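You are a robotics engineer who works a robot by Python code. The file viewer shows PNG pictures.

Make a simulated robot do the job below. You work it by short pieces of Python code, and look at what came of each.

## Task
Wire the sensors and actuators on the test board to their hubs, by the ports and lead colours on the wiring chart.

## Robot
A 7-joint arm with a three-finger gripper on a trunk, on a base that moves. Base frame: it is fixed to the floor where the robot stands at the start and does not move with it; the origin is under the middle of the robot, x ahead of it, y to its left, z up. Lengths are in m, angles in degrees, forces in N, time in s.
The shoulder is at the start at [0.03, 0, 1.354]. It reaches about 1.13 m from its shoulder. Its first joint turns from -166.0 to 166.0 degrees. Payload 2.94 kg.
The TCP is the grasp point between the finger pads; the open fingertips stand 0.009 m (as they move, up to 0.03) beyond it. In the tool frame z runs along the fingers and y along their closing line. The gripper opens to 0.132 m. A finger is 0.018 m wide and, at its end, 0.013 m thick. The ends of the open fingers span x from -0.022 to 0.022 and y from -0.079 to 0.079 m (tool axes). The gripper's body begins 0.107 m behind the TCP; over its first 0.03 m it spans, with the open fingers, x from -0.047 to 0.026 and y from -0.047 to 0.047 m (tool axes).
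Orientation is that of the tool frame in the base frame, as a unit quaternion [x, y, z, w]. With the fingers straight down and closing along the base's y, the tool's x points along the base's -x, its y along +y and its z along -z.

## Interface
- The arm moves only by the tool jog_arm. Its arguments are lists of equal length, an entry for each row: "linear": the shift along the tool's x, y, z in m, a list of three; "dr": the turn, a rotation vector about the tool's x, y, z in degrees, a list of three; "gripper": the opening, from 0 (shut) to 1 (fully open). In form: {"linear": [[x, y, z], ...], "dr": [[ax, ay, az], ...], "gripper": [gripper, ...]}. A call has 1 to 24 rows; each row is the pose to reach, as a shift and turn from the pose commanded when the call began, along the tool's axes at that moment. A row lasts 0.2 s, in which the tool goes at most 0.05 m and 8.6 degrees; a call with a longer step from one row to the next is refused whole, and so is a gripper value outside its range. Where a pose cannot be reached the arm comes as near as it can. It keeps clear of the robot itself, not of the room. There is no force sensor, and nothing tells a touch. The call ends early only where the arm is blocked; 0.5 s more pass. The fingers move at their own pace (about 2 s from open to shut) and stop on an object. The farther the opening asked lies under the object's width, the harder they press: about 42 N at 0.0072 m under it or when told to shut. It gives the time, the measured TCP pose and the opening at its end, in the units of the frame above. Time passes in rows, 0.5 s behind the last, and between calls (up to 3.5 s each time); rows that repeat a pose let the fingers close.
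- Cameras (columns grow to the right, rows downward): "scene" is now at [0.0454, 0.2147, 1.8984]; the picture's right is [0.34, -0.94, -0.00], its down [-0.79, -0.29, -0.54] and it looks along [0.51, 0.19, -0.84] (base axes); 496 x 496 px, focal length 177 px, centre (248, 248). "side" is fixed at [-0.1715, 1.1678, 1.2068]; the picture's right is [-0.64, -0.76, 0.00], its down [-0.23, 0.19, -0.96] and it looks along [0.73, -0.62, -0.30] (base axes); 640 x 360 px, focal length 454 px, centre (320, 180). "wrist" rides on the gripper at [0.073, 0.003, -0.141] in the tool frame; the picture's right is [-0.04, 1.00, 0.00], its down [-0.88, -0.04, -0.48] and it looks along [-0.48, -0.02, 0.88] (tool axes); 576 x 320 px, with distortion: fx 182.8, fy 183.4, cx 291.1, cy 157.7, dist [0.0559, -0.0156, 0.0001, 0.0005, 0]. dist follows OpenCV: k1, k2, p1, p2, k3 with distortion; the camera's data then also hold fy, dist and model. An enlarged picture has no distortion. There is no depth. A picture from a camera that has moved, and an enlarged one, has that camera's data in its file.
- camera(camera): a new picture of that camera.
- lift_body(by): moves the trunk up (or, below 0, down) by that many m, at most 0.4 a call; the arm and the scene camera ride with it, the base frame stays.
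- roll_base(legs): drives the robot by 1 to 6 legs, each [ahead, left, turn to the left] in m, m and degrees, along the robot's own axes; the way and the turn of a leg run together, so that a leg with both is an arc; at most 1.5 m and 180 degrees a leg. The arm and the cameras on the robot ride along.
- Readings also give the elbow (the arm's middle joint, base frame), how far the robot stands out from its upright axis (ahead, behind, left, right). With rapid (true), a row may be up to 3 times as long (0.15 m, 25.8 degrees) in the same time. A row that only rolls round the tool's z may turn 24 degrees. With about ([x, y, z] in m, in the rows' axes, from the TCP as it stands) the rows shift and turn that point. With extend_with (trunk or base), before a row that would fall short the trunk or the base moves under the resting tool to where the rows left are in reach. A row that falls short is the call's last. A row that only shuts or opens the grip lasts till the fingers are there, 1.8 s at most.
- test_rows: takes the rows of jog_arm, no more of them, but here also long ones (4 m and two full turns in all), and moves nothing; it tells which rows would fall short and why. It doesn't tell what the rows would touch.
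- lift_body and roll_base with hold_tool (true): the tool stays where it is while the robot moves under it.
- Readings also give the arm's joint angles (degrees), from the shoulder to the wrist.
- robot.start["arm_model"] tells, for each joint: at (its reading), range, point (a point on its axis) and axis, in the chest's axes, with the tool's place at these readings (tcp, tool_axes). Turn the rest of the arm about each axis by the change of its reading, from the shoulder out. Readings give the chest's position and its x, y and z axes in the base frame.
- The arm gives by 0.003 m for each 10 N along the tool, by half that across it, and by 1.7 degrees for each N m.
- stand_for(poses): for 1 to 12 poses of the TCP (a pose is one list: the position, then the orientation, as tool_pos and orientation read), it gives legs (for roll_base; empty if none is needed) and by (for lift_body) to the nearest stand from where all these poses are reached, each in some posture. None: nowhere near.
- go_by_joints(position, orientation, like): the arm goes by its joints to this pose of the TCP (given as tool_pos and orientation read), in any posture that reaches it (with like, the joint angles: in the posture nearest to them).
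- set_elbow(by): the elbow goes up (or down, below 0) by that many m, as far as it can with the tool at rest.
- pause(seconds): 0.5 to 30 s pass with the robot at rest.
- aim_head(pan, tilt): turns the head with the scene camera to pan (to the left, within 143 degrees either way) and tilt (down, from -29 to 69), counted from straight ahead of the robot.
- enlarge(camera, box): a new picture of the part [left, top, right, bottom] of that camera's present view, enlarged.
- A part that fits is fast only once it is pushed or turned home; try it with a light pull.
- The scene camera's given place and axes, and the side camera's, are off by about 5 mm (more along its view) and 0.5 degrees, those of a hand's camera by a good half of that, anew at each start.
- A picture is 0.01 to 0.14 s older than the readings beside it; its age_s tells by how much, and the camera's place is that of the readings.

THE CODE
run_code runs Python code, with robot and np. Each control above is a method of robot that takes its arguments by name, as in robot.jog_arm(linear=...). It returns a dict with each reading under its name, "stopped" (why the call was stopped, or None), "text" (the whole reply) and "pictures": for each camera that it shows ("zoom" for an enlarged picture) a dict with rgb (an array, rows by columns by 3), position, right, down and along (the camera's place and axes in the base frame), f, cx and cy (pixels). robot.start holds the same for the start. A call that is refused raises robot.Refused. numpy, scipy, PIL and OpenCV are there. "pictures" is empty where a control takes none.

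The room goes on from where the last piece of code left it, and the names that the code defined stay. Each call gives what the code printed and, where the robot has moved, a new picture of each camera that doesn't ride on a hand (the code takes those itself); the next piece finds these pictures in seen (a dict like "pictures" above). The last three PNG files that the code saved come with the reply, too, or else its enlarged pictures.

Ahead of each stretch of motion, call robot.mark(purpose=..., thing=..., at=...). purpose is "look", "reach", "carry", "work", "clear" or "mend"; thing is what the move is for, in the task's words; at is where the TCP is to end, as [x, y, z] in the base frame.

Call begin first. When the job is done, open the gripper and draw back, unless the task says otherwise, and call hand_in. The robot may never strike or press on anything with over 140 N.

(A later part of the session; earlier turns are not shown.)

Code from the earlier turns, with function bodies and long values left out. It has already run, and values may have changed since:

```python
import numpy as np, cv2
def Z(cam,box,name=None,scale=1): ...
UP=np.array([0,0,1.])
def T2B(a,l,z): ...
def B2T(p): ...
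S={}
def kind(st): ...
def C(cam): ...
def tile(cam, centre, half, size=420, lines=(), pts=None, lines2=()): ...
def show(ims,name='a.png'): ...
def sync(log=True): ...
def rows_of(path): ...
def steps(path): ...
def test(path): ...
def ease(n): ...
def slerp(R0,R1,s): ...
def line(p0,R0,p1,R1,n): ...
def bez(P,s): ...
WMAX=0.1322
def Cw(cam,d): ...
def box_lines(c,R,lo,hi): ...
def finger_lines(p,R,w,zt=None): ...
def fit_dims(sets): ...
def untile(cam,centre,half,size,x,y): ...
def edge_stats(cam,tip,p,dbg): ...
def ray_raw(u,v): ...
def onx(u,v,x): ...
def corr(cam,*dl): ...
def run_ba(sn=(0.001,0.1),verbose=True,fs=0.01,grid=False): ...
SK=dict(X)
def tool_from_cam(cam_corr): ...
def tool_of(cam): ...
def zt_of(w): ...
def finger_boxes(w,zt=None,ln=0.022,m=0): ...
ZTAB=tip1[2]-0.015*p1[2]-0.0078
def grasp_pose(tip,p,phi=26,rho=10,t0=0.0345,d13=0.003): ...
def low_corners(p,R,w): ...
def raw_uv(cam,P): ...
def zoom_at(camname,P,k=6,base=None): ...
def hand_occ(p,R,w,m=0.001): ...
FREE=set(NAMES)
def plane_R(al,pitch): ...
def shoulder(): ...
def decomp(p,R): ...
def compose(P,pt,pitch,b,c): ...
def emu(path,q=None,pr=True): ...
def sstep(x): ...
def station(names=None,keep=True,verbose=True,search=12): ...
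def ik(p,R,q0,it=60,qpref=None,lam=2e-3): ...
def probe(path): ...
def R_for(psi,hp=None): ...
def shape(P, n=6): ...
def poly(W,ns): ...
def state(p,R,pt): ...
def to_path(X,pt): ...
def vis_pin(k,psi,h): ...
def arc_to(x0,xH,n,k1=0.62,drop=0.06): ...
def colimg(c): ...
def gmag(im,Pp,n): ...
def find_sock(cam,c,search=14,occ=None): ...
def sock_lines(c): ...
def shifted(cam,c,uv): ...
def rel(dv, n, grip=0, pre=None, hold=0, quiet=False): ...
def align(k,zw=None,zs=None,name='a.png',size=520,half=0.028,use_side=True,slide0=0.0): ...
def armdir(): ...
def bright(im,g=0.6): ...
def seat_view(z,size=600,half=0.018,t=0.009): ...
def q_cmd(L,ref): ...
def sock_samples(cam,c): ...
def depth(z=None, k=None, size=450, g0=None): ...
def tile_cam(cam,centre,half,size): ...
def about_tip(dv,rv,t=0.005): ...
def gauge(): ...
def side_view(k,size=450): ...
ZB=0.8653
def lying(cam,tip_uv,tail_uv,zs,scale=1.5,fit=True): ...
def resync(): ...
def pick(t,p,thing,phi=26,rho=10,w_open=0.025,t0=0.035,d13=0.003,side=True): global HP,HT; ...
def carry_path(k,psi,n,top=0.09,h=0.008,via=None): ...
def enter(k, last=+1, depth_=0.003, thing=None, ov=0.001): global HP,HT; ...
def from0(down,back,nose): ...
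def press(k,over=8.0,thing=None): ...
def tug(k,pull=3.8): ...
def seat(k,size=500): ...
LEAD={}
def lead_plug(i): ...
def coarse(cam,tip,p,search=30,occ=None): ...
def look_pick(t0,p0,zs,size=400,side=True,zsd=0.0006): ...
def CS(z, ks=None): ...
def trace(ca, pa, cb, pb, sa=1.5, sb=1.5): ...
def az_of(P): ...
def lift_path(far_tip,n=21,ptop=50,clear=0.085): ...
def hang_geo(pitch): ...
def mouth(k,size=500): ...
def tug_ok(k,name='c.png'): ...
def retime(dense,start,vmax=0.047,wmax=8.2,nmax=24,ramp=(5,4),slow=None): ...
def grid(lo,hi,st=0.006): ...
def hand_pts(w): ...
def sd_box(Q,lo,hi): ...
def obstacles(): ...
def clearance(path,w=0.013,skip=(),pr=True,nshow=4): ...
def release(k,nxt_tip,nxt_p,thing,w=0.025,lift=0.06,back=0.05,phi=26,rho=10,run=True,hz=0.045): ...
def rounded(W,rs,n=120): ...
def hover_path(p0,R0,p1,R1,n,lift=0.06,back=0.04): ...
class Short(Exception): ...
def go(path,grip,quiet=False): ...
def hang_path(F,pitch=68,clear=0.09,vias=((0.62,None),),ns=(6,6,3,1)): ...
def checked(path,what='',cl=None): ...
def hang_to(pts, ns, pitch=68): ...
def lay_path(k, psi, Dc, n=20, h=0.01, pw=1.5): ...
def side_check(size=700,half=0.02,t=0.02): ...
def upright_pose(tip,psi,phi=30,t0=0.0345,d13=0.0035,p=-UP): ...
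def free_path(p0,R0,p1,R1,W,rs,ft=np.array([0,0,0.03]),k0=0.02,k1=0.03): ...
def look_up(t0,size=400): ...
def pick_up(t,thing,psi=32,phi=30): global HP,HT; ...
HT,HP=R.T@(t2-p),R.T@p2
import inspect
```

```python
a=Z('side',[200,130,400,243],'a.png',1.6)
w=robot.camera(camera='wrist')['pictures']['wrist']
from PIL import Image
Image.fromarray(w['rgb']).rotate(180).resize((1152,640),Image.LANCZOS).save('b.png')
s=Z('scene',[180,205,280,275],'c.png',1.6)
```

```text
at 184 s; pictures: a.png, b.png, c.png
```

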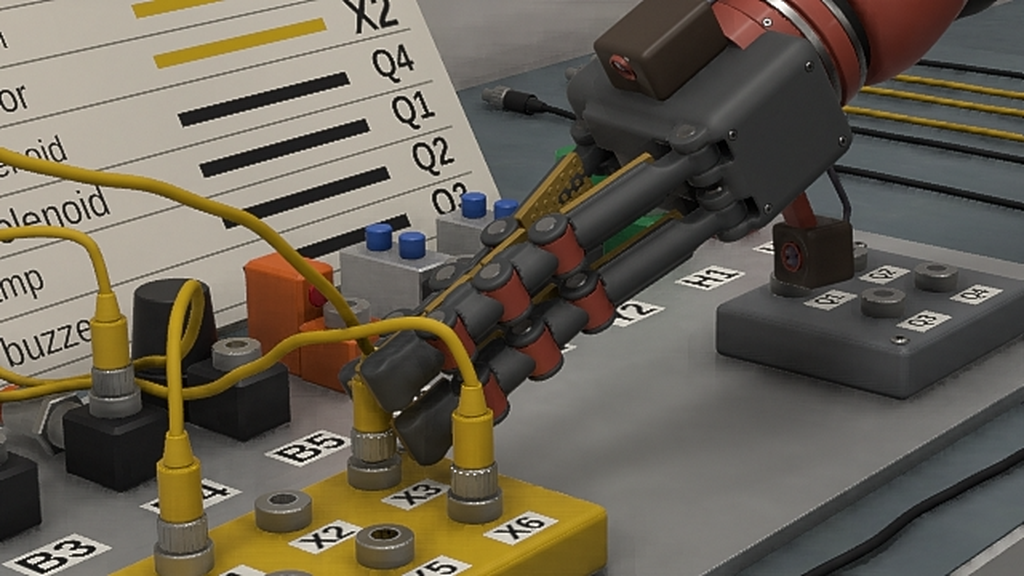

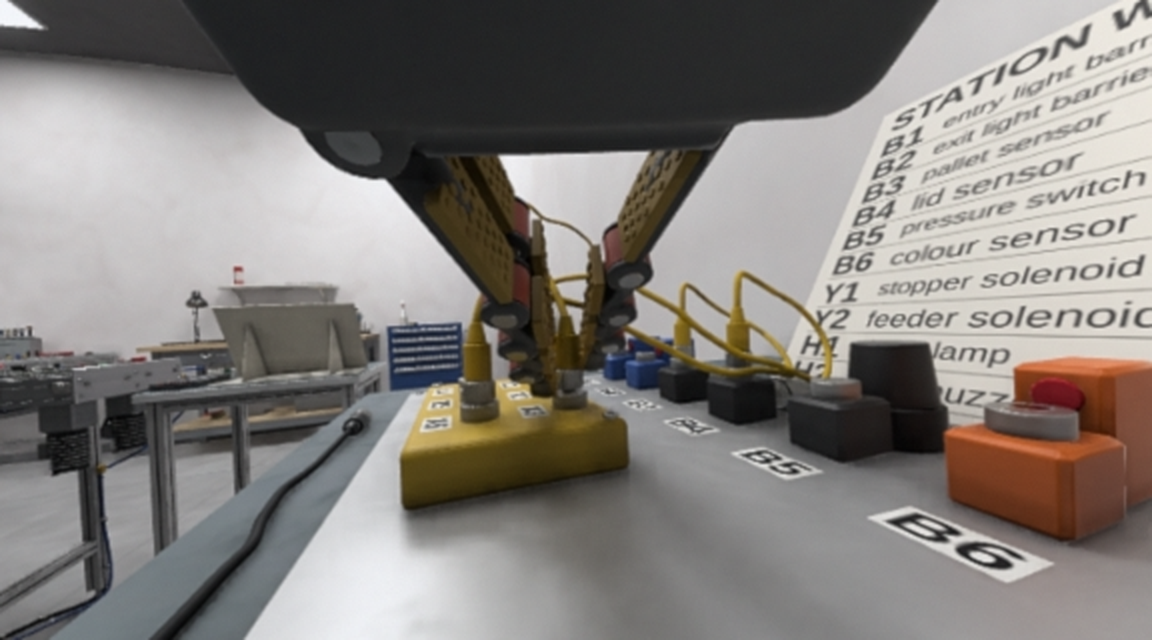

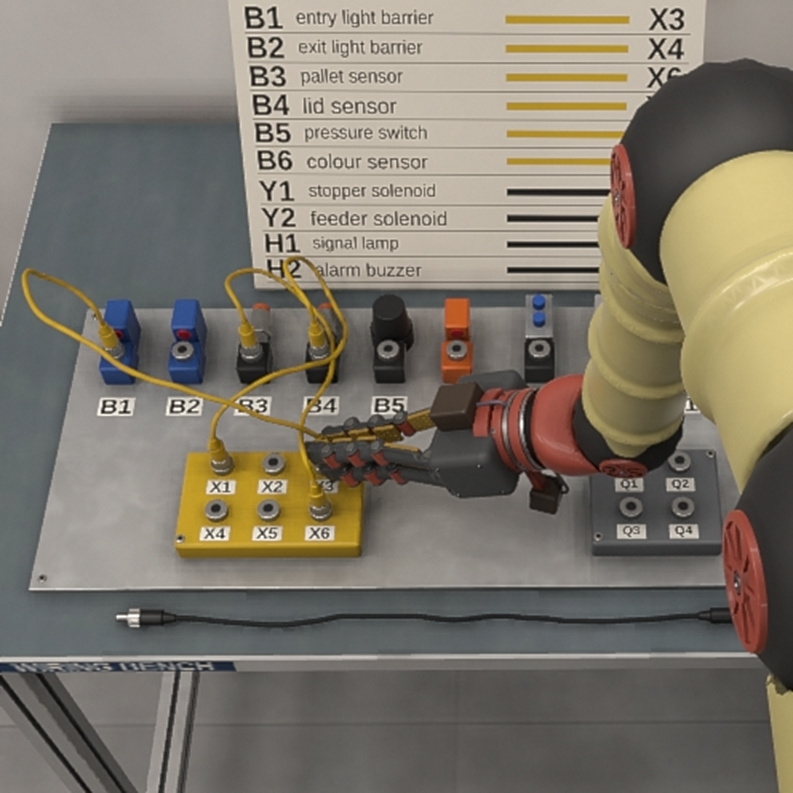

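```python
tN,pN=lead_plug(6)
print(np.round(decomp(S['cp'],S['cR']),1))
path=release('X3',tN,pN,'yellow lead for B6',w=0.021,lift=0.095,back=0.04,run=False)
for p,R in path:
    print(B2T(p+R@np.array([0,0,0.03])).round(3),np.round(decomp(p,R),0))
```

```text
lead 6 [ 0.4844 -0.0163  0.8653] [-1.     0.009  0.019]
[ 54.9 -54.1 -48.2]
41 [0.046 8.004] would fall short: row 20, 21, 22, 23, 24 (row 20: joint 5 at its end (1 is at the shoulder); short by 0.003 m and 8.0 degrees; another posture of the arm reaches the last pose; with extend_with the robot looks for a place from which the rows are in reach)
max dq [ 5.  7.  3.  6. 21.  7. 12.] min [  -4.   38.   13.   48. -164.  -76.    5.] max [ 74.  71.  39.  90.  -9. -21. 151.] end [  52.   71.   13.   48. -164.  -76.  151.  144.] err 144.5
clear: fingers-plugX6 -8 mm @8; fingers-hubX 6 mm @0; fingers-ringX6 11 mm @5; fingers-board 31 mm @0
[0.6   0.636 0.915] [ 55. -54. -48.]
[0.6   0.636 0.915] [ 55. -54. -48.]
[0.6   0.636 0.915] [ 55. -53. -48.]
[0.6   0.636 0.915] [ 54. -52. -46.]
[0.6   0.635 0.916] [ 52. -48. -42.]
[0.6   0.635 0.916] [ 51. -43. -37.]
[0.601 0.634 0.917] [ 49. -36. -31.]
[0.601 0.633 0.917] [ 49. -28. -24.]
[0.6   0.631 0.918] [ 50. -19. -17.]
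[0.599 0.63  0.919] [ 51. -11. -11.]
[0.598 0.628 0.92 ] [54. -3. -4.]
[0.595 0.616 0.927] [55. -6. -6.]
[0.593 0.612 0.93 ] [ 56. -15. -14.]
[0.593 0.608 0.933] [ 56. -23. -21.]
[0.592 0.606 0.935] [ 56. -31. -29.]
[0.591 0.603 0.938] [ 57. -40. -36.]
[0.59  0.6   0.943] [ 57. -47. -43.]
[0.589 0.595 0.954] [ 59. -54. -50.]
[0.585 0.576 0.994] [ 63. -54. -51.]
[0.579 0.533 1.006] [ 67. -54. -53.]
[0.573 0.487 1.004] [ 71. -54. -55.]
[0.568 0.441 1.001] [ 75. -54. -58.]
[0.562 0.395 0.998] [ 79. -54. -60.]
[0.556 0.349 0.994] [ 84. -53. -63.]
[0.55  0.303 0.991] [ 88. -53. -66.]
[0.545 0.258 0.988] [ 92. -52. -68.]
[0.539 0.212 0.985] [ 96. -51. -71.]
[0.533 0.166 0.982] [100. -51. -73.]
[0.528 0.121 0.979] [104. -50. -75.]
[0.522 0.075 0.975] [108. -50. -77.]
[0.516 0.031 0.965] [113. -49. -78.]
[ 0.512 -0.006  0.942] [117. -49. -78.]
[ 0.511 -0.016  0.919] [116. -46. -75.]
[ 0.511 -0.015  0.916] [112. -40. -68.]
[ 0.512 -0.015  0.914] [110. -33. -62.]
[ 0.512 -0.015  0.912] [109. -26. -56.]
[ 0.511 -0.015  0.91 ] [109. -20. -51.]
[ 0.511 -0.016  0.909] [110. -13. -46.]
[ 0.511 -0.016  0.909] [111.  -7. -41.]
[ 0.511 -0.016  0.909] [114.  -2. -36.]
[ 0.51  -0.016  0.909] [117.   2. -33.]
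[ 0.51  -0.017  0.91 ] [118.   4. -31.]
[ 0.51  -0.017  0.91 ] [118.   5. -30.]
at 184 s; pictures: scene, side, 487_zoom.png
```

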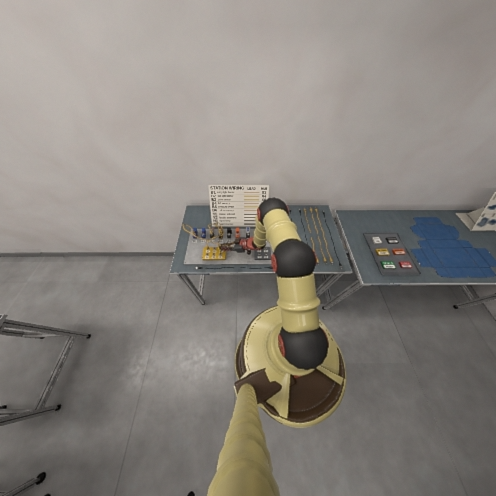

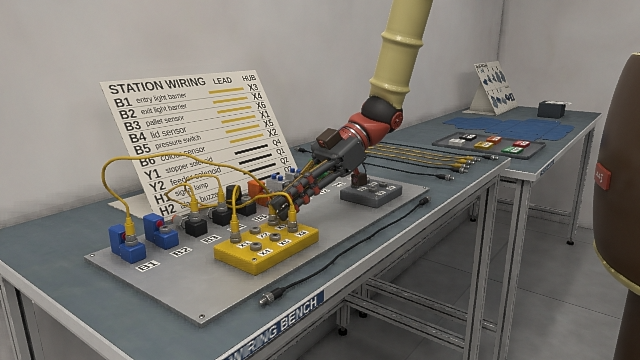

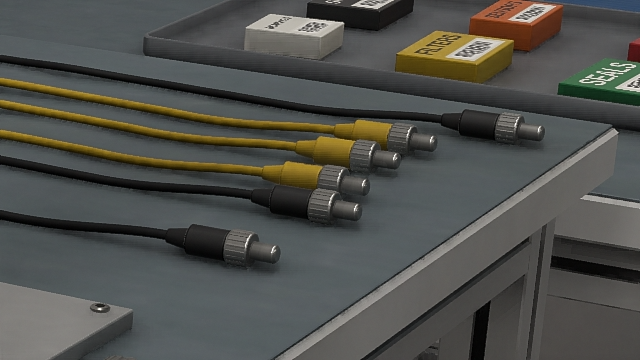

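```python
def hover_path2(p0,R0,p1,R1,n=90,lift=0.06,back=0.04,u0=0.035,f1=0.42,pm=47,rise=0.6):
    e0=np.array(decomp(p0,R0));e1=np.array(decomp(p1,R1));ft=np.array([0,0,0.03]);P0=p0+R0@ft;P1=p1+R1@ft;out=[]
    top=max(P0[2],P1[2])+lift;h=R0[:,2].copy();h[2]=0;h/=np.linalg.norm(h);far_=np.linalg.norm(P1-P0)>0.3
    W=[P0,P0-back*h+rise*back*UP,np.r_[(P0-(back+0.03)*h)[:2],top],np.r_[P1[:2],P1[2]+(0.06 if far_ else top-P1[2]-0.01)],P1]
    Ps,u=rounded(W,[0.02,(0.04,0.07),(0.12,0.06)],n);U=u[-1]-0.015;u1=u0+f1*(U-u0)
    for P,x in zip(Ps,u):
        if x<=u1:
            k=np.clip((x-u0)/(u1-u0),0,1);k=0.5*k+0.5*sstep(k);pitch=e0[0]+(pm-e0[0])*k;b=e0[1]*(1-k);c=e0[2]*(1-k)
        else:
            k=np.clip((x-u1)/(U-u1),0,1);pitch=pm+(e1[0]-pm)*k
            b=e1[1]*sstep((pitch-74)/max(e1[0]-74,5));c=e1[2]*sstep((pitch-50)/(e1[0]-50))
        out.append(compose(P,ft,pitch,b,c))
    out[0]=(p0,R0);out[-1]=(p1,R1);return out
def release2(k,nxt_tip,nxt_p,thing,w=0.025,w2=0.025,phi=26,rho=10,run=True,hz=0.045,**kw):
    D=11-S['in0']['depth']*1e3;pn,Rn=from0(D,0,0)
    gp,gR,_,_=grasp_pose(nxt_tip,nxt_p,phi,rho);hov=gp+hz*UP
    pa=retime(hover_path2(pn,Rn,hov,gR,**kw),(pn,Rn),ramp=(6,4));path=[(pn,Rn),(pn,Rn)]+pa
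    st=steps(path);tx=test(pa if len(pa)<=24 else pa[len(pa)-24:]);print(len(pa),np.round(st,3),tx);o=emu(path);cl=clearance(pa,w,skip=('plug'+k,'ring'+k,'blk'+k))
    if not run: return path,o
    assert 'every row' in tx and st[0]<0.05 and st[1]<8.6 and cl>0.0
    robot.mark(purpose='clear',thing='plug in '+k,at=pn.tolist())
    n0=max(0,len(pa)-24)
    go(path[:2+n0],[0]+[w/WMAX]*(1+n0),quiet=True);FREE.discard(k)
    g=[(w if i+n0<12 else w2)/WMAX for i in range(len(pa)-n0)]
    robot.mark(purpose='reach',thing=thing,at=hov.tolist());go(pa[n0:],g)
path,o=release2('X3',tN,pN,'yellow lead for B6',w=0.021,lift=0.095,back=0.04,run=False)
for (p,R),q in zip(path,o):
    print(B2T(p+R@np.array([0,0,0.03])).round(3),np.round(decomp(p,R),0),q.round(0))
```

```text
24 [0.044 7.959] every row is in reach
max dq [ 4. 10.  5. 10. 11. 13.  7.] min [ 14.  21.  15.  49. -76. -57. -29.] max [ 52.  70.  45. 109.  -0.  74.  18.] end [ 52.  70.  15.  49.  -5.  74. -29.   0.] err 0.8
clear: fingers-plugX6 8 mm @0; fingers-hubX 8 mm @0; fingers-ringX6 13 mm @0; fingers-board 33 mm @0
[0.6   0.636 0.915] [ 55. -54. -48.] [ 14.  57.  34.  74. -76. -56.  17.   0.]
[0.6   0.636 0.915] [ 55. -54. -48.] [ 14.  57.  34.  74. -76. -56.  17.   0.]
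[0.599 0.632 0.917] [ 55. -54. -48.] [ 15.  57.  34.  75. -75. -57.  16.   0.]
[0.597 0.624 0.922] [ 55. -54. -48.] [ 15.  56.  35.  76. -75. -57.  16.   0.]
[0.592 0.609 0.932] [ 55. -54. -48.] [ 17.  53.  36.  78. -74. -57.  15.   0.]
[0.588 0.591 0.955] [ 55. -51. -45.] [ 17.  47.  38.  83. -72. -54.  15.   0.]
[0.584 0.576 0.985] [ 54. -45. -40.] [ 17.  40.  39.  89. -68. -50.  17.   0.]
[0.58  0.552 1.001] [ 53. -39. -35.] [ 17.  34.  40.  94. -62. -45.  18.   0.]
[0.576 0.525 1.006] [ 52. -33. -29.] [ 17.  30.  41.  98. -54. -42.  17.   0.]
[0.573 0.498 1.005] [ 51. -26. -24.] [ 17.  27.  42. 101. -45. -39.  14.   0.]
[0.57  0.471 1.004] [ 50. -20. -18.] [ 16.  25.  43. 103. -35. -37.  11.   0.]
[0.566 0.443 1.002] [ 49. -14. -12.] [ 16.  24.  44. 105. -24. -37.   7.   0.]
[0.563 0.413 0.999] [48. -8. -7.] [ 16.  23.  45. 107. -13. -38.   3.   0.]
[0.558 0.378 0.997] [47. -2. -2.] [ 16.  23.  45. 108.  -4. -40.   1.   0.]
[0.553 0.337 0.994] [51. -0. -0.] [ 19.  22.  45. 109.  -0. -35.   0.   0.]
[0.549 0.297 0.992] [58. -0. -1.] [ 23.  21.  43. 107.  -0. -23.  -1.   0.]
[0.544 0.256 0.989] [66. -0. -4.] [ 28.  22.  41. 104.  -0. -11.  -4.   0.]
[0.538 0.213 0.986] [74. -0. -8.] [ 32.  24.  38. 100.  -3.   2.  -5.   1.]
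[0.533 0.17  0.983] [ 81.   0. -13.] [ 36.  27.  36.  94.  -1.  15. -12.   0.]
[0.528 0.128 0.98 ] [ 89.   1. -18.] [ 40.  32.  33.  87.  -3.  27. -16.   0.]
[0.523 0.086 0.977] [ 97.   3. -23.] [ 43.  38.  30.  80.  -4.  39. -20.   0.]
[0.518 0.044 0.969] [104.   4. -27.] [ 47.  46.  26.  71.  -5.  52. -24.   0.]
[0.513 0.006 0.953] [112.   5. -29.] [ 50.  56.  21.  61.  -5.  64. -27.   0.]
[ 0.511 -0.013  0.931] [117.   5. -30.] [ 51.  66.  17.  52.  -5.  72. -29.   0.]
[ 0.51  -0.016  0.915] [118.   5. -30.] [ 52.  69.  15.  50.  -5.  74. -29.   0.]
[ 0.51  -0.017  0.91 ] [118.   5. -30.] [ 52.  70.  15.  49.  -5.  74. -29.   0.]
at 184 s; pictures: scene, side
```

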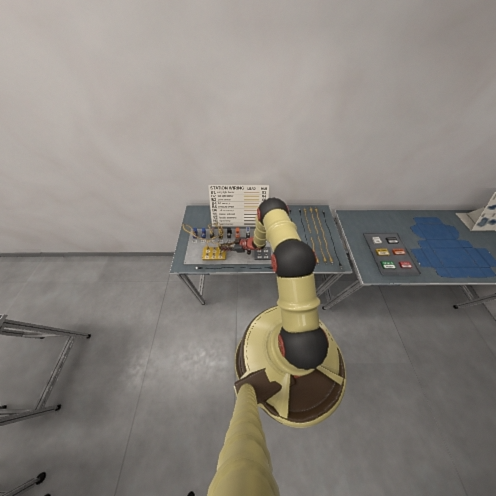

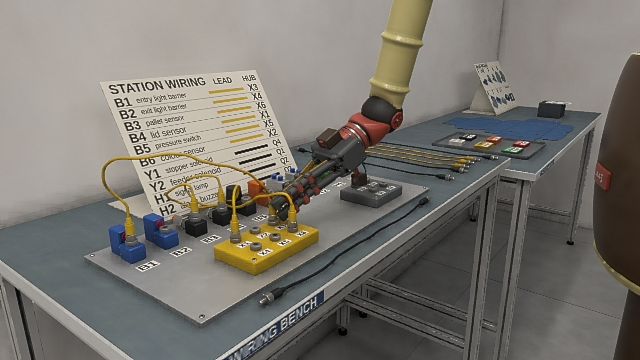

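```python
def best_f1(k,tN,pN,cands=(0.38,0.39,0.40,0.41,0.42,0.43,0.44,0.45,0.46),hz=0.045,**kw):
    D=11-S['in0']['depth']*1e3;pn,Rn=from0(D,0,0);gp,gR,_,_=grasp_pose(tN,pN,26,10);hov=gp+hz*UP;res=[]
    for f1 in cands:
        pa=retime(hover_path2(pn,Rn,hov,gR,f1=f1,**kw),(pn,Rn),ramp=(6,4));o=emu(pa,pr=False);res.append((min(np.abs(o[:,5]).min(),6)-0.8*len(pa),f1,len(pa),np.abs(o[:,5]).min().round(1)))
    res.sort(reverse=True);print(res[:3]);return res[0][1]
f1=best_f1('X3',tN,pN,lift=0.095,back=0.04)
release2('X3',tN,pN,'yellow lead for B6',w=0.021,lift=0.095,back=0.04,f1=f1)
tN,pN=look_pick(tN,pN,ZTAB,size=360)
```

```text
[(np.float64(-14.832496440189338), 0.38, 24, np.float64(4.4)), (np.float64(-15.769956016241728), 0.39, 24, np.float64(3.4)), (np.float64(-16.341312582056567), 0.4, 24, np.float64(2.9))]
24 [0.045 7.89 ] every row is in reach
max dq [ 5. 10.  5. 10. 12. 12.  4.] min [ 14.  21.  15.  49. -76. -57. -29.] max [ 52.  70.  45. 108.  -0.  74.  18.] end [ 52.  70.  15.  49.  -5.  74. -29.   0.] err 0.5
clear: fingers-plugX6 8 mm @0; fingers-hubX 8 mm @0; fingers-ringX6 13 mm @0; fingers-board 33 mm @0
t 192.2 w 0.025 q [ 51.3  69.3  12.3  55.2  -4.8  71.3 -28.3] tcp [ 0.5207 -0.0181  0.9373] err mm [-3.3  3.3  1.1] deg [ 0.16 -0.02 -0.  ]
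station Q4 Q2 H1 [-0.8  1.   1.1] [-0.06 -0.05  0.01] max 0.09
  fit sd mm [0.05 0.06 0.13] deg [0.31 0.18] n/med [(91, 0.21), (109, 0.27)]
plug [ 0.4847 -0.017   0.8651] az -179.6 up 0.8 surface 0.8571 moved [ 0.2 -0.7 -0.2] hand-cmd [-1.7  3.6 -1.9]
at 192 s; pictures: scene, side, a.png
```

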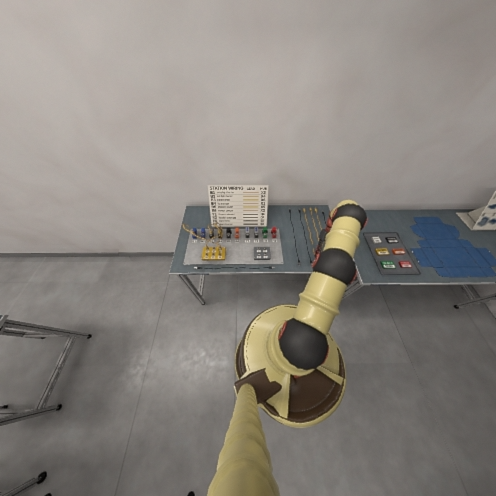

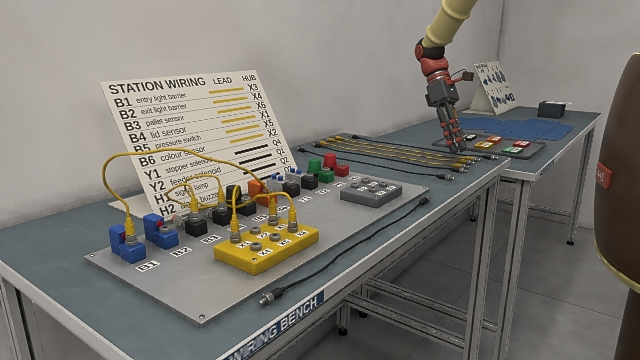

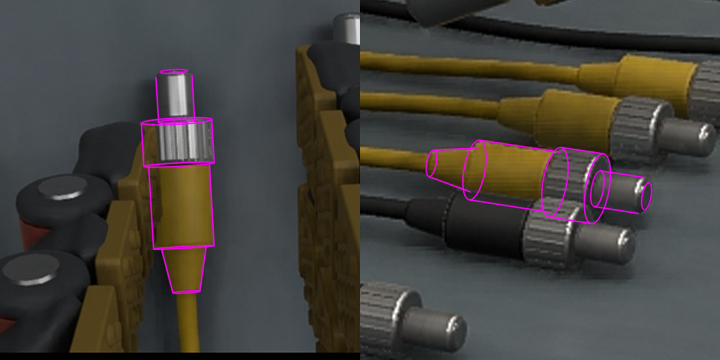

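```python
a=Z('side',[90,140,340,281],'a.png',1.9)
s=Z('scene',[180,205,280,275],'c.png',1.6)
```

```text
at 192 s; pictures: a.png, c.png
```

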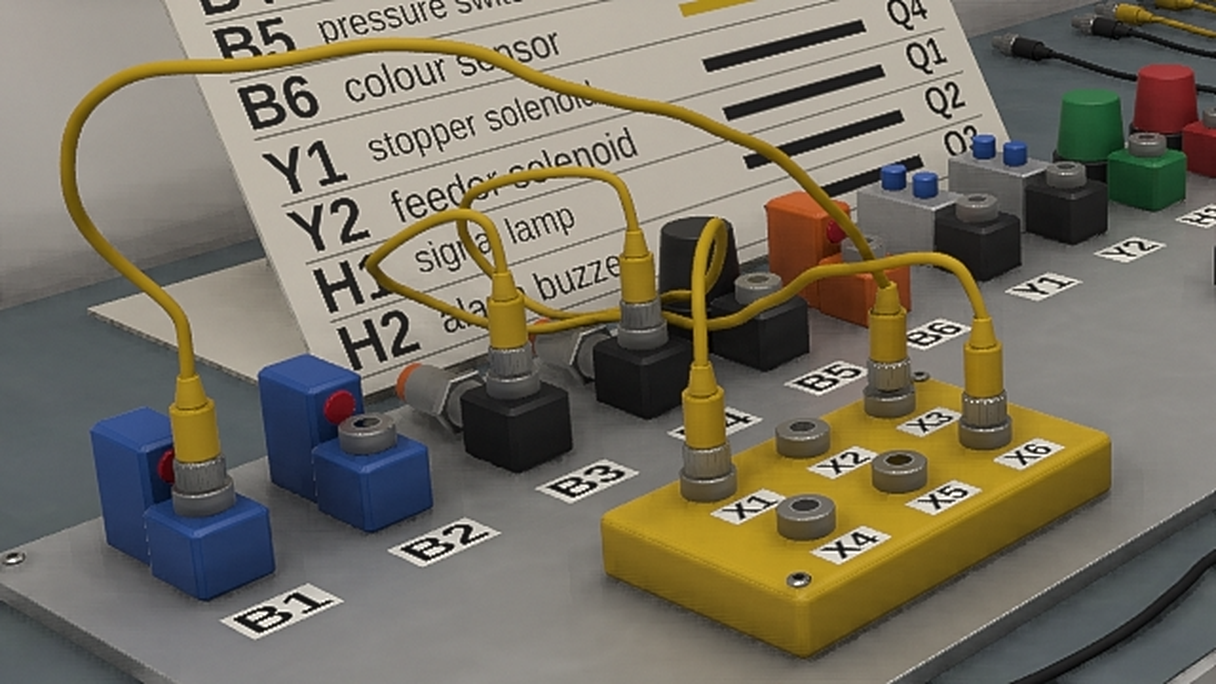

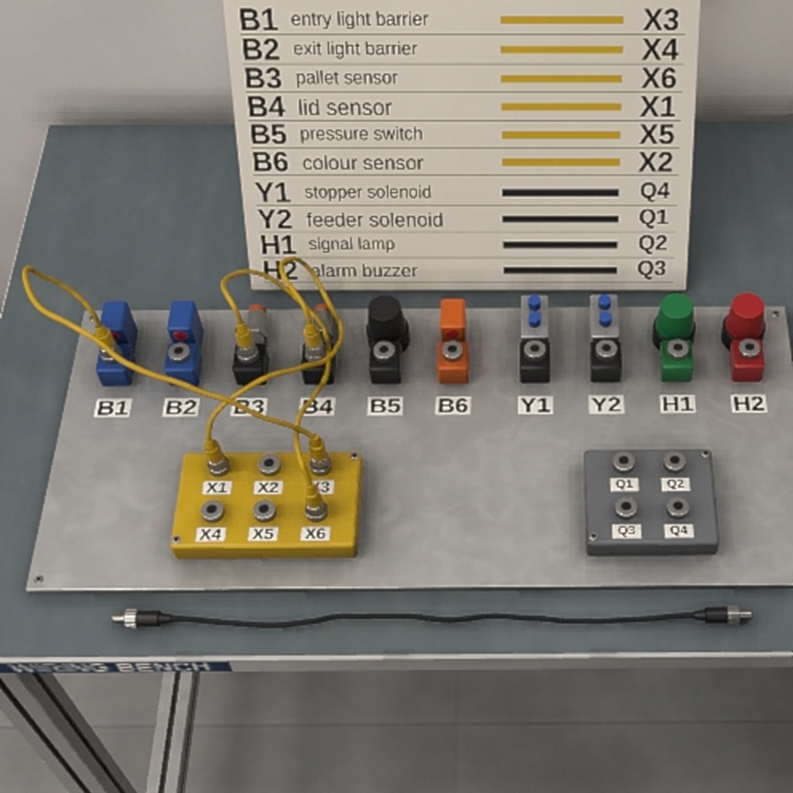

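```python
pick(tN,pN,'yellow lead for B6')
```

```text
t 195.2 w 0.0131 q [ 51.5  75.6  11.2  49.8  -4.6  71.5 -29.5] tcp [ 0.5242 -0.0214  0.8927] err mm [-0.5 -0.   1.5] deg [ 0.74  0.06 -0.19]
station  [0. 0. 0.] [0. 0. 0.] max 0.0
moved [0.2 0.2 0.5] in hand [23.9 -1.3 40.7] [ 0.89  -0.042  0.454] plan [23.8  0.  41.7] [0.899 0.    0.438]
at 195 s; pictures: scene, side, a.png
```

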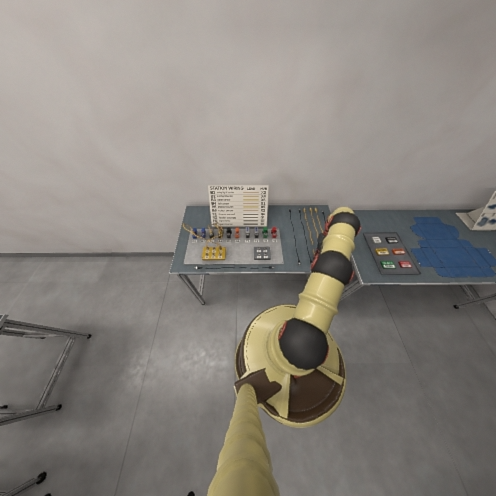

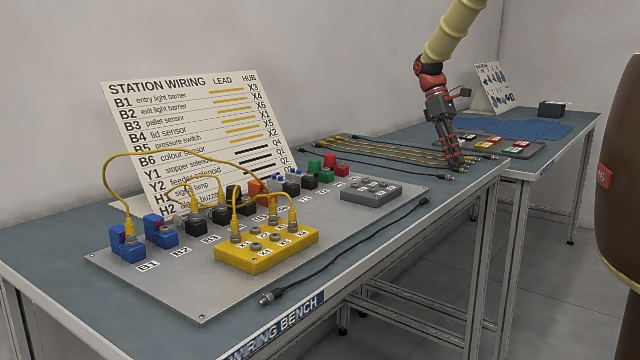

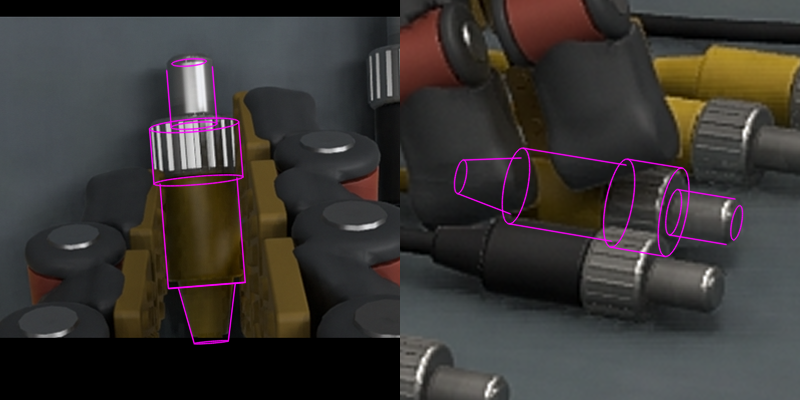

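```python
def chain(makers,w=0.013,skip=(),verbose=False):
    sv=(S['cp'].copy(),S['cR'].copy(),np.array(S['q']).copy());out=[]
    try:
        for m in makers:
            pa=m();st=steps(pa);print('--',len(pa),np.round(st,3));o=emu(pa);print('   min|J6|',np.abs(o[:,5]).min().round(1));clearance(pa,w,skip=skip);out.append(pa)
            if verbose:
                for (p,R),q in zip(pa,o): print(B2T(p+R@HT).round(3),np.round(decomp(p,R),0),q.round(0))
            S['cp'],S['cR']=pa[-1][0].copy(),pa[-1][1].copy();S['q']=o[-1,:7]
    finally:
        S['cp'],S['cR'],S['q']=sv
    return out
print(B2T(LEAD[6][1]))
F=T2B(0.525,0.535,ZB)
mk=[lambda:lift_path(LEAD[6][1],22,clear=0.085),lambda:hang_path(F,vias=((0.62,None),),ns=(7,8,3,1)),lambda:lay_path('B6',30,[(0.62,0.555),(0.72,0.60)],n=20,h=0.010)]
P=chain(mk,verbose=True)
```

```text
[ 1.0160534  -0.01654705  0.86626296]
-- 22 [0.044 8.56 ]
max dq [1. 6. 4. 7. 1. 7. 4.] min [ 40.  33.   2.  37.  -5.  23. -29.] max [51. 74. 20. 70. -0. 73.  0.] end [40. 56.  2. 37. -0. 44.  0.  0.] err 0.0
   min|J6| 22.8
clear: fingers-table 10 mm @0; body-table 111 mm @0; fingers-board 203 mm @0; body-board 234 mm @0
[ 0.486 -0.018  0.875] [118.   5. -31.] [ 51.  74.  14.  47.  -5.  73. -29.   0.]
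[ 0.49  -0.018  0.909] [118.   5. -30.] [ 51.  70.  15.  49.  -5.  73. -29.   0.]
[ 0.497 -0.018  0.937] [116.   4. -30.] [ 51.  66.  16.  51.  -5.  73. -28.   0.]
[ 0.508 -0.017  0.968] [114.   4. -28.] [ 51.  61.  17.  54.  -4.  71. -27.   0.]
[ 0.525 -0.016  1.001] [110.   3. -27.] [ 50.  56.  18.  57.  -3.  69. -25.   0.]
[ 0.546 -0.015  1.035] [104.   2. -24.] [ 50.  51.  18.  60.  -2.  65. -23.   0.]
[ 0.572 -0.014  1.068] [ 98.   1. -21.] [ 49.  46.  19.  63.  -1.  60. -21.   0.]
[ 0.603 -0.013  1.099] [ 90.   0. -18.] [ 48.  41.  20.  66.  -0.  54. -18.   0.]
[ 0.639 -0.011  1.128] [ 82.   0. -14.] [ 47.  37.  20.  68.  -0.  47. -14.   0.]
[ 0.678 -0.009  1.153] [ 74.   0. -11.] [ 46.  34.  20.  70.  -0.  39. -10.   0.]
[ 0.719 -0.007  1.176] [66.  0. -7.] [45. 33. 20. 70. -0. 32. -7.  0.]
[ 0.763 -0.005  1.194] [59.  0. -4.] [43. 34. 20. 69. -0. 27. -4.  0.]
[ 0.807 -0.002  1.207] [54.  0. -2.] [42. 37. 18. 66. -0. 23. -2.  0.]
[ 0.85  -0.     1.216] [51.  0. -0.] [41. 42. 16. 60. -0. 23. -0.  0.]
[0.888 0.002 1.22 ] [50.  0.  0.] [40. 48. 13. 54. -0. 26.  0.  0.]
[0.916 0.003 1.231] [50.  0.  0.] [40. 53.  9. 47. -0. 31.  0.  0.]
[0.925 0.003 1.255] [50.  0.  0.] [40. 55.  7. 44. -0. 35.  0.  0.]
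[0.927 0.004 1.277] [50.  0.  0.] [40. 55.  6. 42. -0. 37.  0.  0.]
[0.928 0.004 1.296] [50.  0.  0.] [40. 55.  5. 41. -0. 40.  0.  0.]
[0.928 0.004 1.312] [50.  0.  0.] [40. 55.  4. 39. -0. 42.  0.  0.]
[0.928 0.004 1.325] [50.  0.  0.] [40. 55.  3. 38. -0. 43.  0.  0.]
[0.928 0.004 1.335] [50.  0.  0.] [40. 56.  2. 37. -0. 44.  0.  0.]
-- 24 [0.054 5.705]
max dq [6. 8. 3. 8. 0. 2. 0.] min [ -1. -13.   4.  40.  -0.  27.   0.] max [ 40.  53.  28. 112.  -0.  43.   0.] end [ -1.  -9.  28. 112.  -0.  27.   0.   0.] err 0.0
   min|J6| 27.0
clear: fingers-chart 1000 mm @0; body-chart 1000 mm @0; camera-chart 1000 mm @0; wrist-chart 1000 mm @0
[0.919 0.006 1.336] [50.  0.  0.] [40. 53.  4. 40. -0. 43.  0.  0.]
[0.901 0.011 1.337] [51.  0.  0.] [40. 49.  6. 44. -0. 42.  0.  0.]
[0.874 0.018 1.338] [53.  0.  0.] [40. 43.  9. 50. -0. 40.  0.  0.]
[0.838 0.028 1.34 ] [54.  0.  0.] [40. 37. 12. 57. -0. 39.  0.  0.]
[0.792 0.041 1.343] [56.  0.  0.] [40. 29. 15. 64. -0. 38.  0.  0.]
[0.738 0.056 1.345] [59.  0.  0.] [40. 22. 17. 72. -0. 38.  0.  0.]
[0.684 0.07  1.348] [62.  0.  0.] [40. 15. 19. 79. -0. 38.  0.  0.]
[0.636 0.091 1.351] [64.  0.  0.] [40.  9. 21. 85. -0. 39.  0.  0.]
[0.596 0.118 1.352] [65.  0.  0.] [39.  3. 22. 91. -0. 40.  0.  0.]
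[0.563 0.15  1.353] [67.  0.  0.] [37. -2. 22. 96. -0. 40.  0.  0.]
[0.537 0.188 1.353] [68.  0.  0.] [ 34.  -6.  23. 100.  -0.  40.   0.   0.]
[0.519 0.232 1.353] [68.  0.  0.] [ 30.  -9.  23. 103.  -0.  40.   0.   0.]
[0.507 0.281 1.351] [68.  0.  0.] [ 24. -11.  23. 106.  -0.  40.   0.   0.]
[0.495 0.331 1.35 ] [68.  0.  0.] [ 19. -12.  23. 108.  -0.  39.   0.   0.]
[0.484 0.381 1.349] [68.  0.  0.] [ 13. -13.  23. 109.  -0.  39.   0.   0.]
[0.474 0.422 1.344] [68.  0.  0.] [  8. -13.  24. 109.  -0.  38.   0.   0.]
[0.466 0.455 1.335] [68.  0.  0.] [  5. -13.  24. 109.  -0.  37.   0.   0.]
[0.46  0.48  1.322] [68.  0.  0.] [  2. -12.  25. 110.  -0.  35.   0.   0.]
[0.456 0.497 1.308] [68.  0.  0.] [ -0. -11.  25. 110.  -0.  33.   0.   0.]
[0.454 0.505 1.294] [68.  0.  0.] [ -1. -10.  26. 111.  -0.  31.   0.   0.]
[0.454 0.505 1.28 ] [68.  0.  0.] [ -1. -10.  27. 111.  -0.  30.   0.   0.]
[0.454 0.505 1.27 ] [68.  0.  0.] [ -1.  -9.  27. 112.  -0.  28.   0.   0.]
[0.454 0.505 1.264] [68.  0.  0.] [ -1.  -9.  28. 112.  -0.  27.   0.   0.]
[0.454 0.505 1.262] [68.  0.  0.] [ -1.  -9.  28. 112.  -0.  27.   0.   0.]
-- 20 [0.036 5.86 ]
max dq [ 2.  6.  2.  4.  4. 11.  3.] min [ -1.  -8.  28.  80. -22. -54.  -1.] max [ 12.  53.  40. 112.   1.  27.   7.] end [ 12.  53.  37.  80. -22. -54.   7.   0.] err 0.3
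   min|J6| 1.7
clear: fingers-devB6 14 mm @19; fingers-ringB6 18 mm @19; fingers-blkB6 25 mm @19; fingers-devB5 39 mm @19
[0.458 0.506 1.259] [68.  0.  0.] [ -1.  -8.  28. 111.  -0.  27.   0.   0.]
[0.468 0.508 1.252] [67.  0.  0.] [ -1.  -7.  28. 111.  -0.  25.   0.   0.]
[0.484 0.513 1.24 ] [64.  0.  0.] [ -1.  -6.  29. 111.  -0.  19.   0.   0.]
[0.505 0.519 1.225] [59.  0.  0.] [ -0.  -4.  30. 112.  -1.  11.   1.   0.]
[0.531 0.527 1.207] [54.  0.  0.] [ -0.  -1.  32. 112.  -2.   2.   2.   0.]
[0.559 0.535 1.186] [48.  0.  0.] [  0.   2.  34. 111.   1.  -9.  -1.   0.]
[0.587 0.543 1.163] [42.  0.  0.] [  0.   7.  36. 110.   0. -20.  -0.   0.]
[0.615 0.549 1.138] [37.  0.  0.] [  1.  13.  37. 107.   0. -30.  -0.   0.]
[0.64  0.554 1.112] [33.  0.  0.] [  1.  18.  39. 104.   0. -38.  -0.   0.]
[0.661 0.556 1.086] [30.  0.  0.] [  2.  24.  40. 100.   0. -44.  -0.   0.]
[0.678 0.555 1.06 ] [28. -1. -0.] [  3.  29.  40.  96.  -1. -47.   0.   0.]
[0.691 0.551 1.034] [28. -3. -1.] [  4.  33.  39.  93.  -3. -47.   1.   0.]
[0.701 0.545 1.009] [28. -5. -2.] [  6.  37.  39.  91.  -7. -48.   2.   0.]
[0.709 0.539 0.986] [28. -8. -3.] [  7.  41.  39.  88. -11. -49.   4.   0.]
[0.714 0.533 0.965] [ 28. -11.  -4.] [  9.  44.  39.  86. -15. -51.   5.   0.]
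[0.717 0.529 0.947] [ 28. -14.  -5.] [ 11.  47.  38.  84. -18. -52.   6.   0.]
[0.718 0.527 0.932] [ 28. -16.  -6.] [ 12.  49.  38.  82. -21. -53.   7.   0.]
[0.719 0.526 0.92 ] [ 28. -18.  -7.] [ 12.  51.  38.  81. -22. -53.   7.   0.]
[0.719 0.526 0.913] [ 28. -18.  -7.] [ 12.  52.  37.  80. -22. -54.   7.   0.]
[0.719 0.526 0.91 ] [ 28. -18.  -7.] [ 12.  53.  37.  80. -22. -54.   7.   0.]
at 195 s; pictures: none, as the robot has not moved
```

```python
for via,ns in (((0.67,0.12),(7,8,3,1)),((0.66,0.12),(8,8,2,1)),((0.68,0.10),(6,9,3,1)),((0.66,0.10),(7,9,2,1))):
    P=chain([mk[0],lambda:hang_path(F,vias=(via,),ns=ns)])
for n in (19,21,22):
    P=chain([mk[0],mk[1],lambda:lay_path('B6',30,[(0.62,0.555),(0.72,0.60)],n=n,h=0.010)])
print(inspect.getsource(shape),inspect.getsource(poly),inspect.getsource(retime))
```

```text
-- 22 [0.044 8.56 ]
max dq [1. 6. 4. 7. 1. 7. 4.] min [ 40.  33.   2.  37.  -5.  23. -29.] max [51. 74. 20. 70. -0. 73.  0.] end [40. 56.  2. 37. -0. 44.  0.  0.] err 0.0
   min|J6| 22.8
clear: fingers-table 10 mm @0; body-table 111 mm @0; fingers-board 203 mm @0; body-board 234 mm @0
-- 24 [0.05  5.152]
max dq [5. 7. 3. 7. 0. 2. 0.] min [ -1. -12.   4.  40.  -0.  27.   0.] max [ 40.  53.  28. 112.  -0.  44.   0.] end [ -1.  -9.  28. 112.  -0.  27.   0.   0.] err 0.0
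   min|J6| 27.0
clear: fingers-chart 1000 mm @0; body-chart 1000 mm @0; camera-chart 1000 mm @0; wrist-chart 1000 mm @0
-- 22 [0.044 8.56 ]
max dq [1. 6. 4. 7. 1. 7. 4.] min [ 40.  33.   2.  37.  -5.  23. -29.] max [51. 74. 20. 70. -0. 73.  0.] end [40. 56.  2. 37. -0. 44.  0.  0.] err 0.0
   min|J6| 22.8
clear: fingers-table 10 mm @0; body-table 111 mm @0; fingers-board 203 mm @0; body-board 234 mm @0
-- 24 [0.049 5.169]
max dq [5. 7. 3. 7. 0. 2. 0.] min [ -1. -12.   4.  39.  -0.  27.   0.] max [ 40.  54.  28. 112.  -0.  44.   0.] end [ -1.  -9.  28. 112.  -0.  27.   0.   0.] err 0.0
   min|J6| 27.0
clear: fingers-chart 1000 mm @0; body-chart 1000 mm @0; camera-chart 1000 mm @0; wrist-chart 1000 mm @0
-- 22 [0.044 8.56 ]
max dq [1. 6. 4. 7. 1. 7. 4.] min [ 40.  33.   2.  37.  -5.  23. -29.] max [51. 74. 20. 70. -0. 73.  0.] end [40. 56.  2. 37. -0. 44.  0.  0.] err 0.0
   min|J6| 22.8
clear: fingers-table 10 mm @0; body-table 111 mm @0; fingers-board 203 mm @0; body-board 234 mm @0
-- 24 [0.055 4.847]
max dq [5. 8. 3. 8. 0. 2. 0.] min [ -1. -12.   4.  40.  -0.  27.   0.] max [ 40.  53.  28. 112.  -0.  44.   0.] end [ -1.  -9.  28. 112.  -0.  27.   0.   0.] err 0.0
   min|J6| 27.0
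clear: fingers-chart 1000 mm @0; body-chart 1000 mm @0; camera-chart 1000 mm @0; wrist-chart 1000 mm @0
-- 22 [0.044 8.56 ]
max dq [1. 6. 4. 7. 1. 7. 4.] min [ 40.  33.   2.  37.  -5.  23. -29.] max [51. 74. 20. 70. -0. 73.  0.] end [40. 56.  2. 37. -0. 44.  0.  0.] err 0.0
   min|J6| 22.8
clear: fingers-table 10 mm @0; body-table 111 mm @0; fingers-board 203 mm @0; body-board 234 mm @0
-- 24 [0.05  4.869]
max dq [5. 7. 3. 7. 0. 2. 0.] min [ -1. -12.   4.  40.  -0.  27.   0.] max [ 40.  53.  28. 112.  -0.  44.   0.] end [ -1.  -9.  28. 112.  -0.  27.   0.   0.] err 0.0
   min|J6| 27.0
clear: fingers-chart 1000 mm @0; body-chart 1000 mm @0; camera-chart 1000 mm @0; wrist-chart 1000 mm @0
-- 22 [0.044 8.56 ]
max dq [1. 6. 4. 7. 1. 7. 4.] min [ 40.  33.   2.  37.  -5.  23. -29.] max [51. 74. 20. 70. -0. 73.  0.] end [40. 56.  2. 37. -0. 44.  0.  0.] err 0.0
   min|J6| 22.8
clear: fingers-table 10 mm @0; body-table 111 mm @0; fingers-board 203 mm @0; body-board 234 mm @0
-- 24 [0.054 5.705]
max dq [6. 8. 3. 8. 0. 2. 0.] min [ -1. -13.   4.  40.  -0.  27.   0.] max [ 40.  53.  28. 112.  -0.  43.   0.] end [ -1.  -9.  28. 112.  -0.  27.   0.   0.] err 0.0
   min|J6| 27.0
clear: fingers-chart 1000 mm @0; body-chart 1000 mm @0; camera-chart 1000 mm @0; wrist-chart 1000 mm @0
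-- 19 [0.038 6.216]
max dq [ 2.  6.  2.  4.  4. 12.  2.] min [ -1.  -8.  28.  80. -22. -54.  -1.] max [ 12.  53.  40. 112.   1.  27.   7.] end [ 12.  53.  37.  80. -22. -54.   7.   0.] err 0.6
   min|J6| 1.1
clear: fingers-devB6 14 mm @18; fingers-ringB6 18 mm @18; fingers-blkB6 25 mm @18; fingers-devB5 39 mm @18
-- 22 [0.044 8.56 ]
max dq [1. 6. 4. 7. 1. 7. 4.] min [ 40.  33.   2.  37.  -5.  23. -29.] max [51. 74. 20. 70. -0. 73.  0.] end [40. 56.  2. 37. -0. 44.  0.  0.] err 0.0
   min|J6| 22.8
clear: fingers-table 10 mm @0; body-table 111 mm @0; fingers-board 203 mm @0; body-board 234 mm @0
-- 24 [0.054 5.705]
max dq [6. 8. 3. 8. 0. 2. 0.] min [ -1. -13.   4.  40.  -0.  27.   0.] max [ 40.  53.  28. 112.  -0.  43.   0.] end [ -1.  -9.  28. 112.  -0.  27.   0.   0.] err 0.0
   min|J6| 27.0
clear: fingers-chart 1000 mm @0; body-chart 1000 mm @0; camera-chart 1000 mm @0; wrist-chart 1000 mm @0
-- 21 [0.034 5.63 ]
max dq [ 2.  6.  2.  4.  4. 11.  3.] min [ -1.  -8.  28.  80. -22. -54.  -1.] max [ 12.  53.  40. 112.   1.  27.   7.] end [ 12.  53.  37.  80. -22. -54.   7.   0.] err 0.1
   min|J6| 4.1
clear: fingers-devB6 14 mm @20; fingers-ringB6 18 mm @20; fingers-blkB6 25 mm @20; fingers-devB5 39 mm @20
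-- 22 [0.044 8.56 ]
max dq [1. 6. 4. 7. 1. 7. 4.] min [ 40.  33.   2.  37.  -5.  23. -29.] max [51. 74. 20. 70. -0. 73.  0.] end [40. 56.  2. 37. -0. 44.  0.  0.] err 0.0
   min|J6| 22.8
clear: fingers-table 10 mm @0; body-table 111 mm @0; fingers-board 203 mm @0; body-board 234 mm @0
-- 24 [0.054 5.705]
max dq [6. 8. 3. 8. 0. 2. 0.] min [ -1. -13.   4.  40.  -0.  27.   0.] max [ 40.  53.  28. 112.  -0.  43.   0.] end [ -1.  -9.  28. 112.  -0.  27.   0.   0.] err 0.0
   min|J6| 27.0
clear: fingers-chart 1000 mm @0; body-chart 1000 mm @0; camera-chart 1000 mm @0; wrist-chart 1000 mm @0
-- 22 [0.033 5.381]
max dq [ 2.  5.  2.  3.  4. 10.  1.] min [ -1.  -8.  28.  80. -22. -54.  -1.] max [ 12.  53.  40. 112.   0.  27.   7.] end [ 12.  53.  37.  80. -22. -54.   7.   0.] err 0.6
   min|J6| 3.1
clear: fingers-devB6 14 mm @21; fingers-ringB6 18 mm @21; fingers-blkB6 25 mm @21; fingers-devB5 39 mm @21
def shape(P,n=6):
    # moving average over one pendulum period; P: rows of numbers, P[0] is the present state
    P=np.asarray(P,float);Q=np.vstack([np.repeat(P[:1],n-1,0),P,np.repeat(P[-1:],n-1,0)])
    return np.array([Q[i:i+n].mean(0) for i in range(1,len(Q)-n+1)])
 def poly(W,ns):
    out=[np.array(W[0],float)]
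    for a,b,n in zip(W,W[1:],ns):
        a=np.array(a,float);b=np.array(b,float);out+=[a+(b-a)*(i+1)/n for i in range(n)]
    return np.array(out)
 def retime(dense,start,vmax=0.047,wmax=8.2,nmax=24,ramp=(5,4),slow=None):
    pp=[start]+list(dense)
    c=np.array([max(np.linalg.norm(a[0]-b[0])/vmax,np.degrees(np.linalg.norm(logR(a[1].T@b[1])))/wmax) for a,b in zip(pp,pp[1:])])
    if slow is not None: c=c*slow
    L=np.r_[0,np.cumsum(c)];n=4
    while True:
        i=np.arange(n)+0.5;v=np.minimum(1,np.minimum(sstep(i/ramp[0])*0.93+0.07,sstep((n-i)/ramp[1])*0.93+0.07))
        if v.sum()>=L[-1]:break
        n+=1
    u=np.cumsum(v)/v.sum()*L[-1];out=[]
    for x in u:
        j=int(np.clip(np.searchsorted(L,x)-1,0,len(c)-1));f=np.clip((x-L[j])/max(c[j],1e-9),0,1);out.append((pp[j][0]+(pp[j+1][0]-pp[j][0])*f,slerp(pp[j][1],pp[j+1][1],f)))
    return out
at 195 s; pictures: none, as the robot has not moved
```

```python
thing='yellow lead for B6'
P=chain([mk[0],lambda:hang_path(F,vias=((0.665,0.125),),ns=(8,8,2,1)),lambda:lay_path('B6',30,[(0.62,0.555),(0.72,0.60)],n=21,h=0.010)])
for pa in P: st=steps(pa) if pa is P[0] else None
print([np.round(max(np.linalg.norm(a[0]-b[0]) for a,b in zip(pa,pa[1:])),4) for pa in P])
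checked(P[0],'lift')
robot.mark(purpose='carry',thing=thing,at=P[2][-1][0].tolist())
go(P[0],0)
go(P[1],0)
S['mid_pic']=robot.camera(camera='side')['pictures']['side']
go(P[2],0)
from PIL import Image
Image.fromarray(S['mid_pic']['rgb']).save('b.png')
a=Z('side',[170,130,370,243],'a.png',1.6)
```

```text
-- 22 [0.044 8.56 ]
max dq [1. 6. 4. 7. 1. 7. 4.] min [ 40.  33.   2.  37.  -5.  23. -29.] max [51. 74. 20. 70. -0. 73.  0.] end [40. 56.  2. 37. -0. 44.  0.  0.] err 0.0
   min|J6| 22.8
clear: fingers-table 10 mm @0; body-table 111 mm @0; fingers-board 203 mm @0; body-board 234 mm @0
-- 24 [0.049 5.102]
max dq [5. 7. 3. 7. 0. 2. 0.] min [ -1. -12.   4.  39.  -0.  27.   0.] max [ 40.  54.  28. 112.  -0.  44.   0.] end [ -1.  -9.  28. 112.  -0.  27.   0.   0.] err 0.0
   min|J6| 27.0
clear: fingers-chart 1000 mm @0; body-chart 1000 mm @0; camera-chart 1000 mm @0; wrist-chart 1000 mm @0
-- 21 [0.034 5.63 ]
max dq [ 2.  6.  2.  4.  4. 11.  3.] min [ -1.  -8.  28.  80. -22. -54.  -1.] max [ 12.  53.  40. 112.   1.  27.   7.] end [ 12.  53.  37.  80. -22. -54.   7.   0.] err 0.1
   min|J6| 4.1
clear: fingers-devB6 14 mm @20; fingers-ringB6 18 mm @20; fingers-blkB6 25 mm @20; fingers-devB5 39 mm @20
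[np.float64(0.0436), np.float64(0.0488), np.float64(0.0339)]
lift 22 [0.044 8.56 ] every row is in reach
t 200.8 w 0.0131 q [40.3 54.5  1.6 40.2  0.7 43.7 -0.5] tcp [9.205e-01 1.200e-03 1.381e+00] err mm [-0.6 -6.  -0.8] deg [ 0.42  0.4  -0.18]
t 206.8 w 0.0131 q [ 1.000e-01 -8.200e+00  2.550e+01  1.137e+02  1.100e+00  2.670e+01
 -1.900e+00] tcp [0.4618 0.5053 1.3105] err mm [ 1.6 -3.6  2.1] deg [ 0.05 -0.04 -0.1 ]
t 214.2 w 0.0131 q [ 12.8  37.8  52.   74.9 -24.6 -49.    9.9] tcp [0.6969 0.5107 0.9521] err mm [ 0.2 -3.1  1.9] deg [0.01 0.19 0.  ]
at 215 s; pictures: scene, side, b.png, a.png
```

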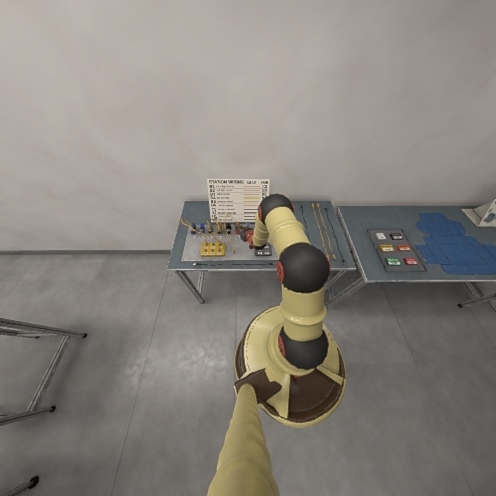

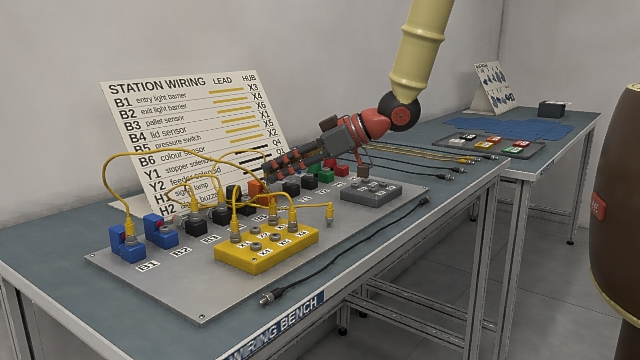

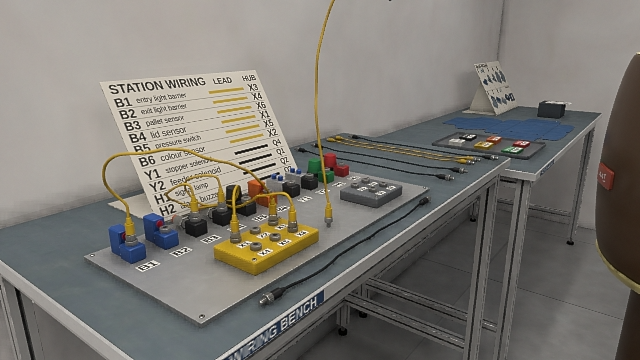

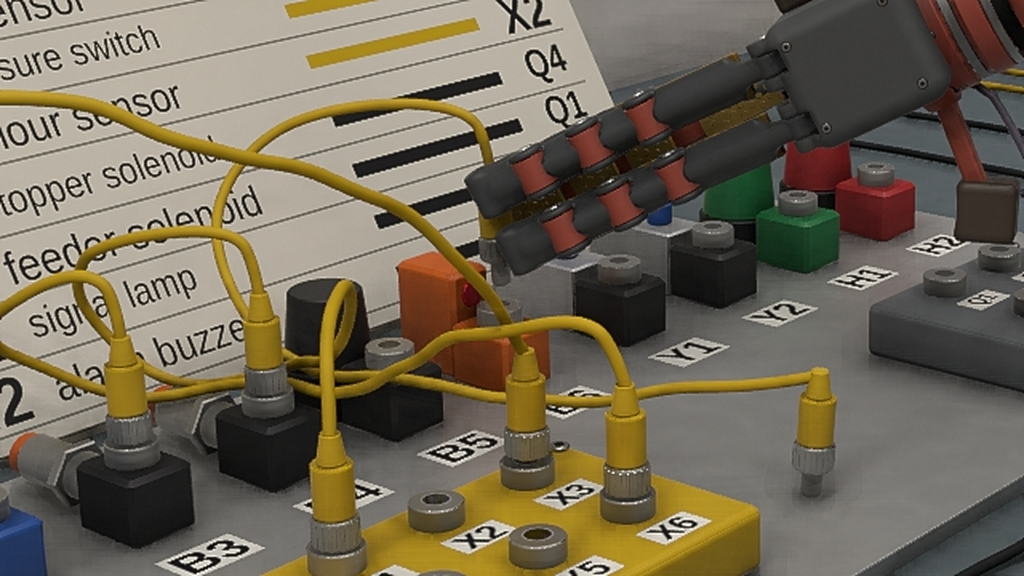

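```python
align('B6',size=500,half=0.026,slide0=-0.002)
zs=zoom_at('side',SK['X3']+0.01*UP,6);c=C(zs)
show([tile(c,SK[k]+0.006*UP,0.018,400) for k in ('X1','X3','X6')],'b.png')
```

```text
in hand [23.9 -1.6 41.5] [ 0.891 -0.053  0.452] shift [ 0.  -0.3  0.7] sock ok 0.83
side: slide -2.0 mm dz -0.6 score 4.27 (median 2.58), n 52
tip - socket (a,l,z) mm [-0.23 -0.7   9.6 ] lean deg [ 0.  -0.6] hand - cmd [-0.8 -0.8  0. ]
at 215 s; pictures: a.png, b.png
```

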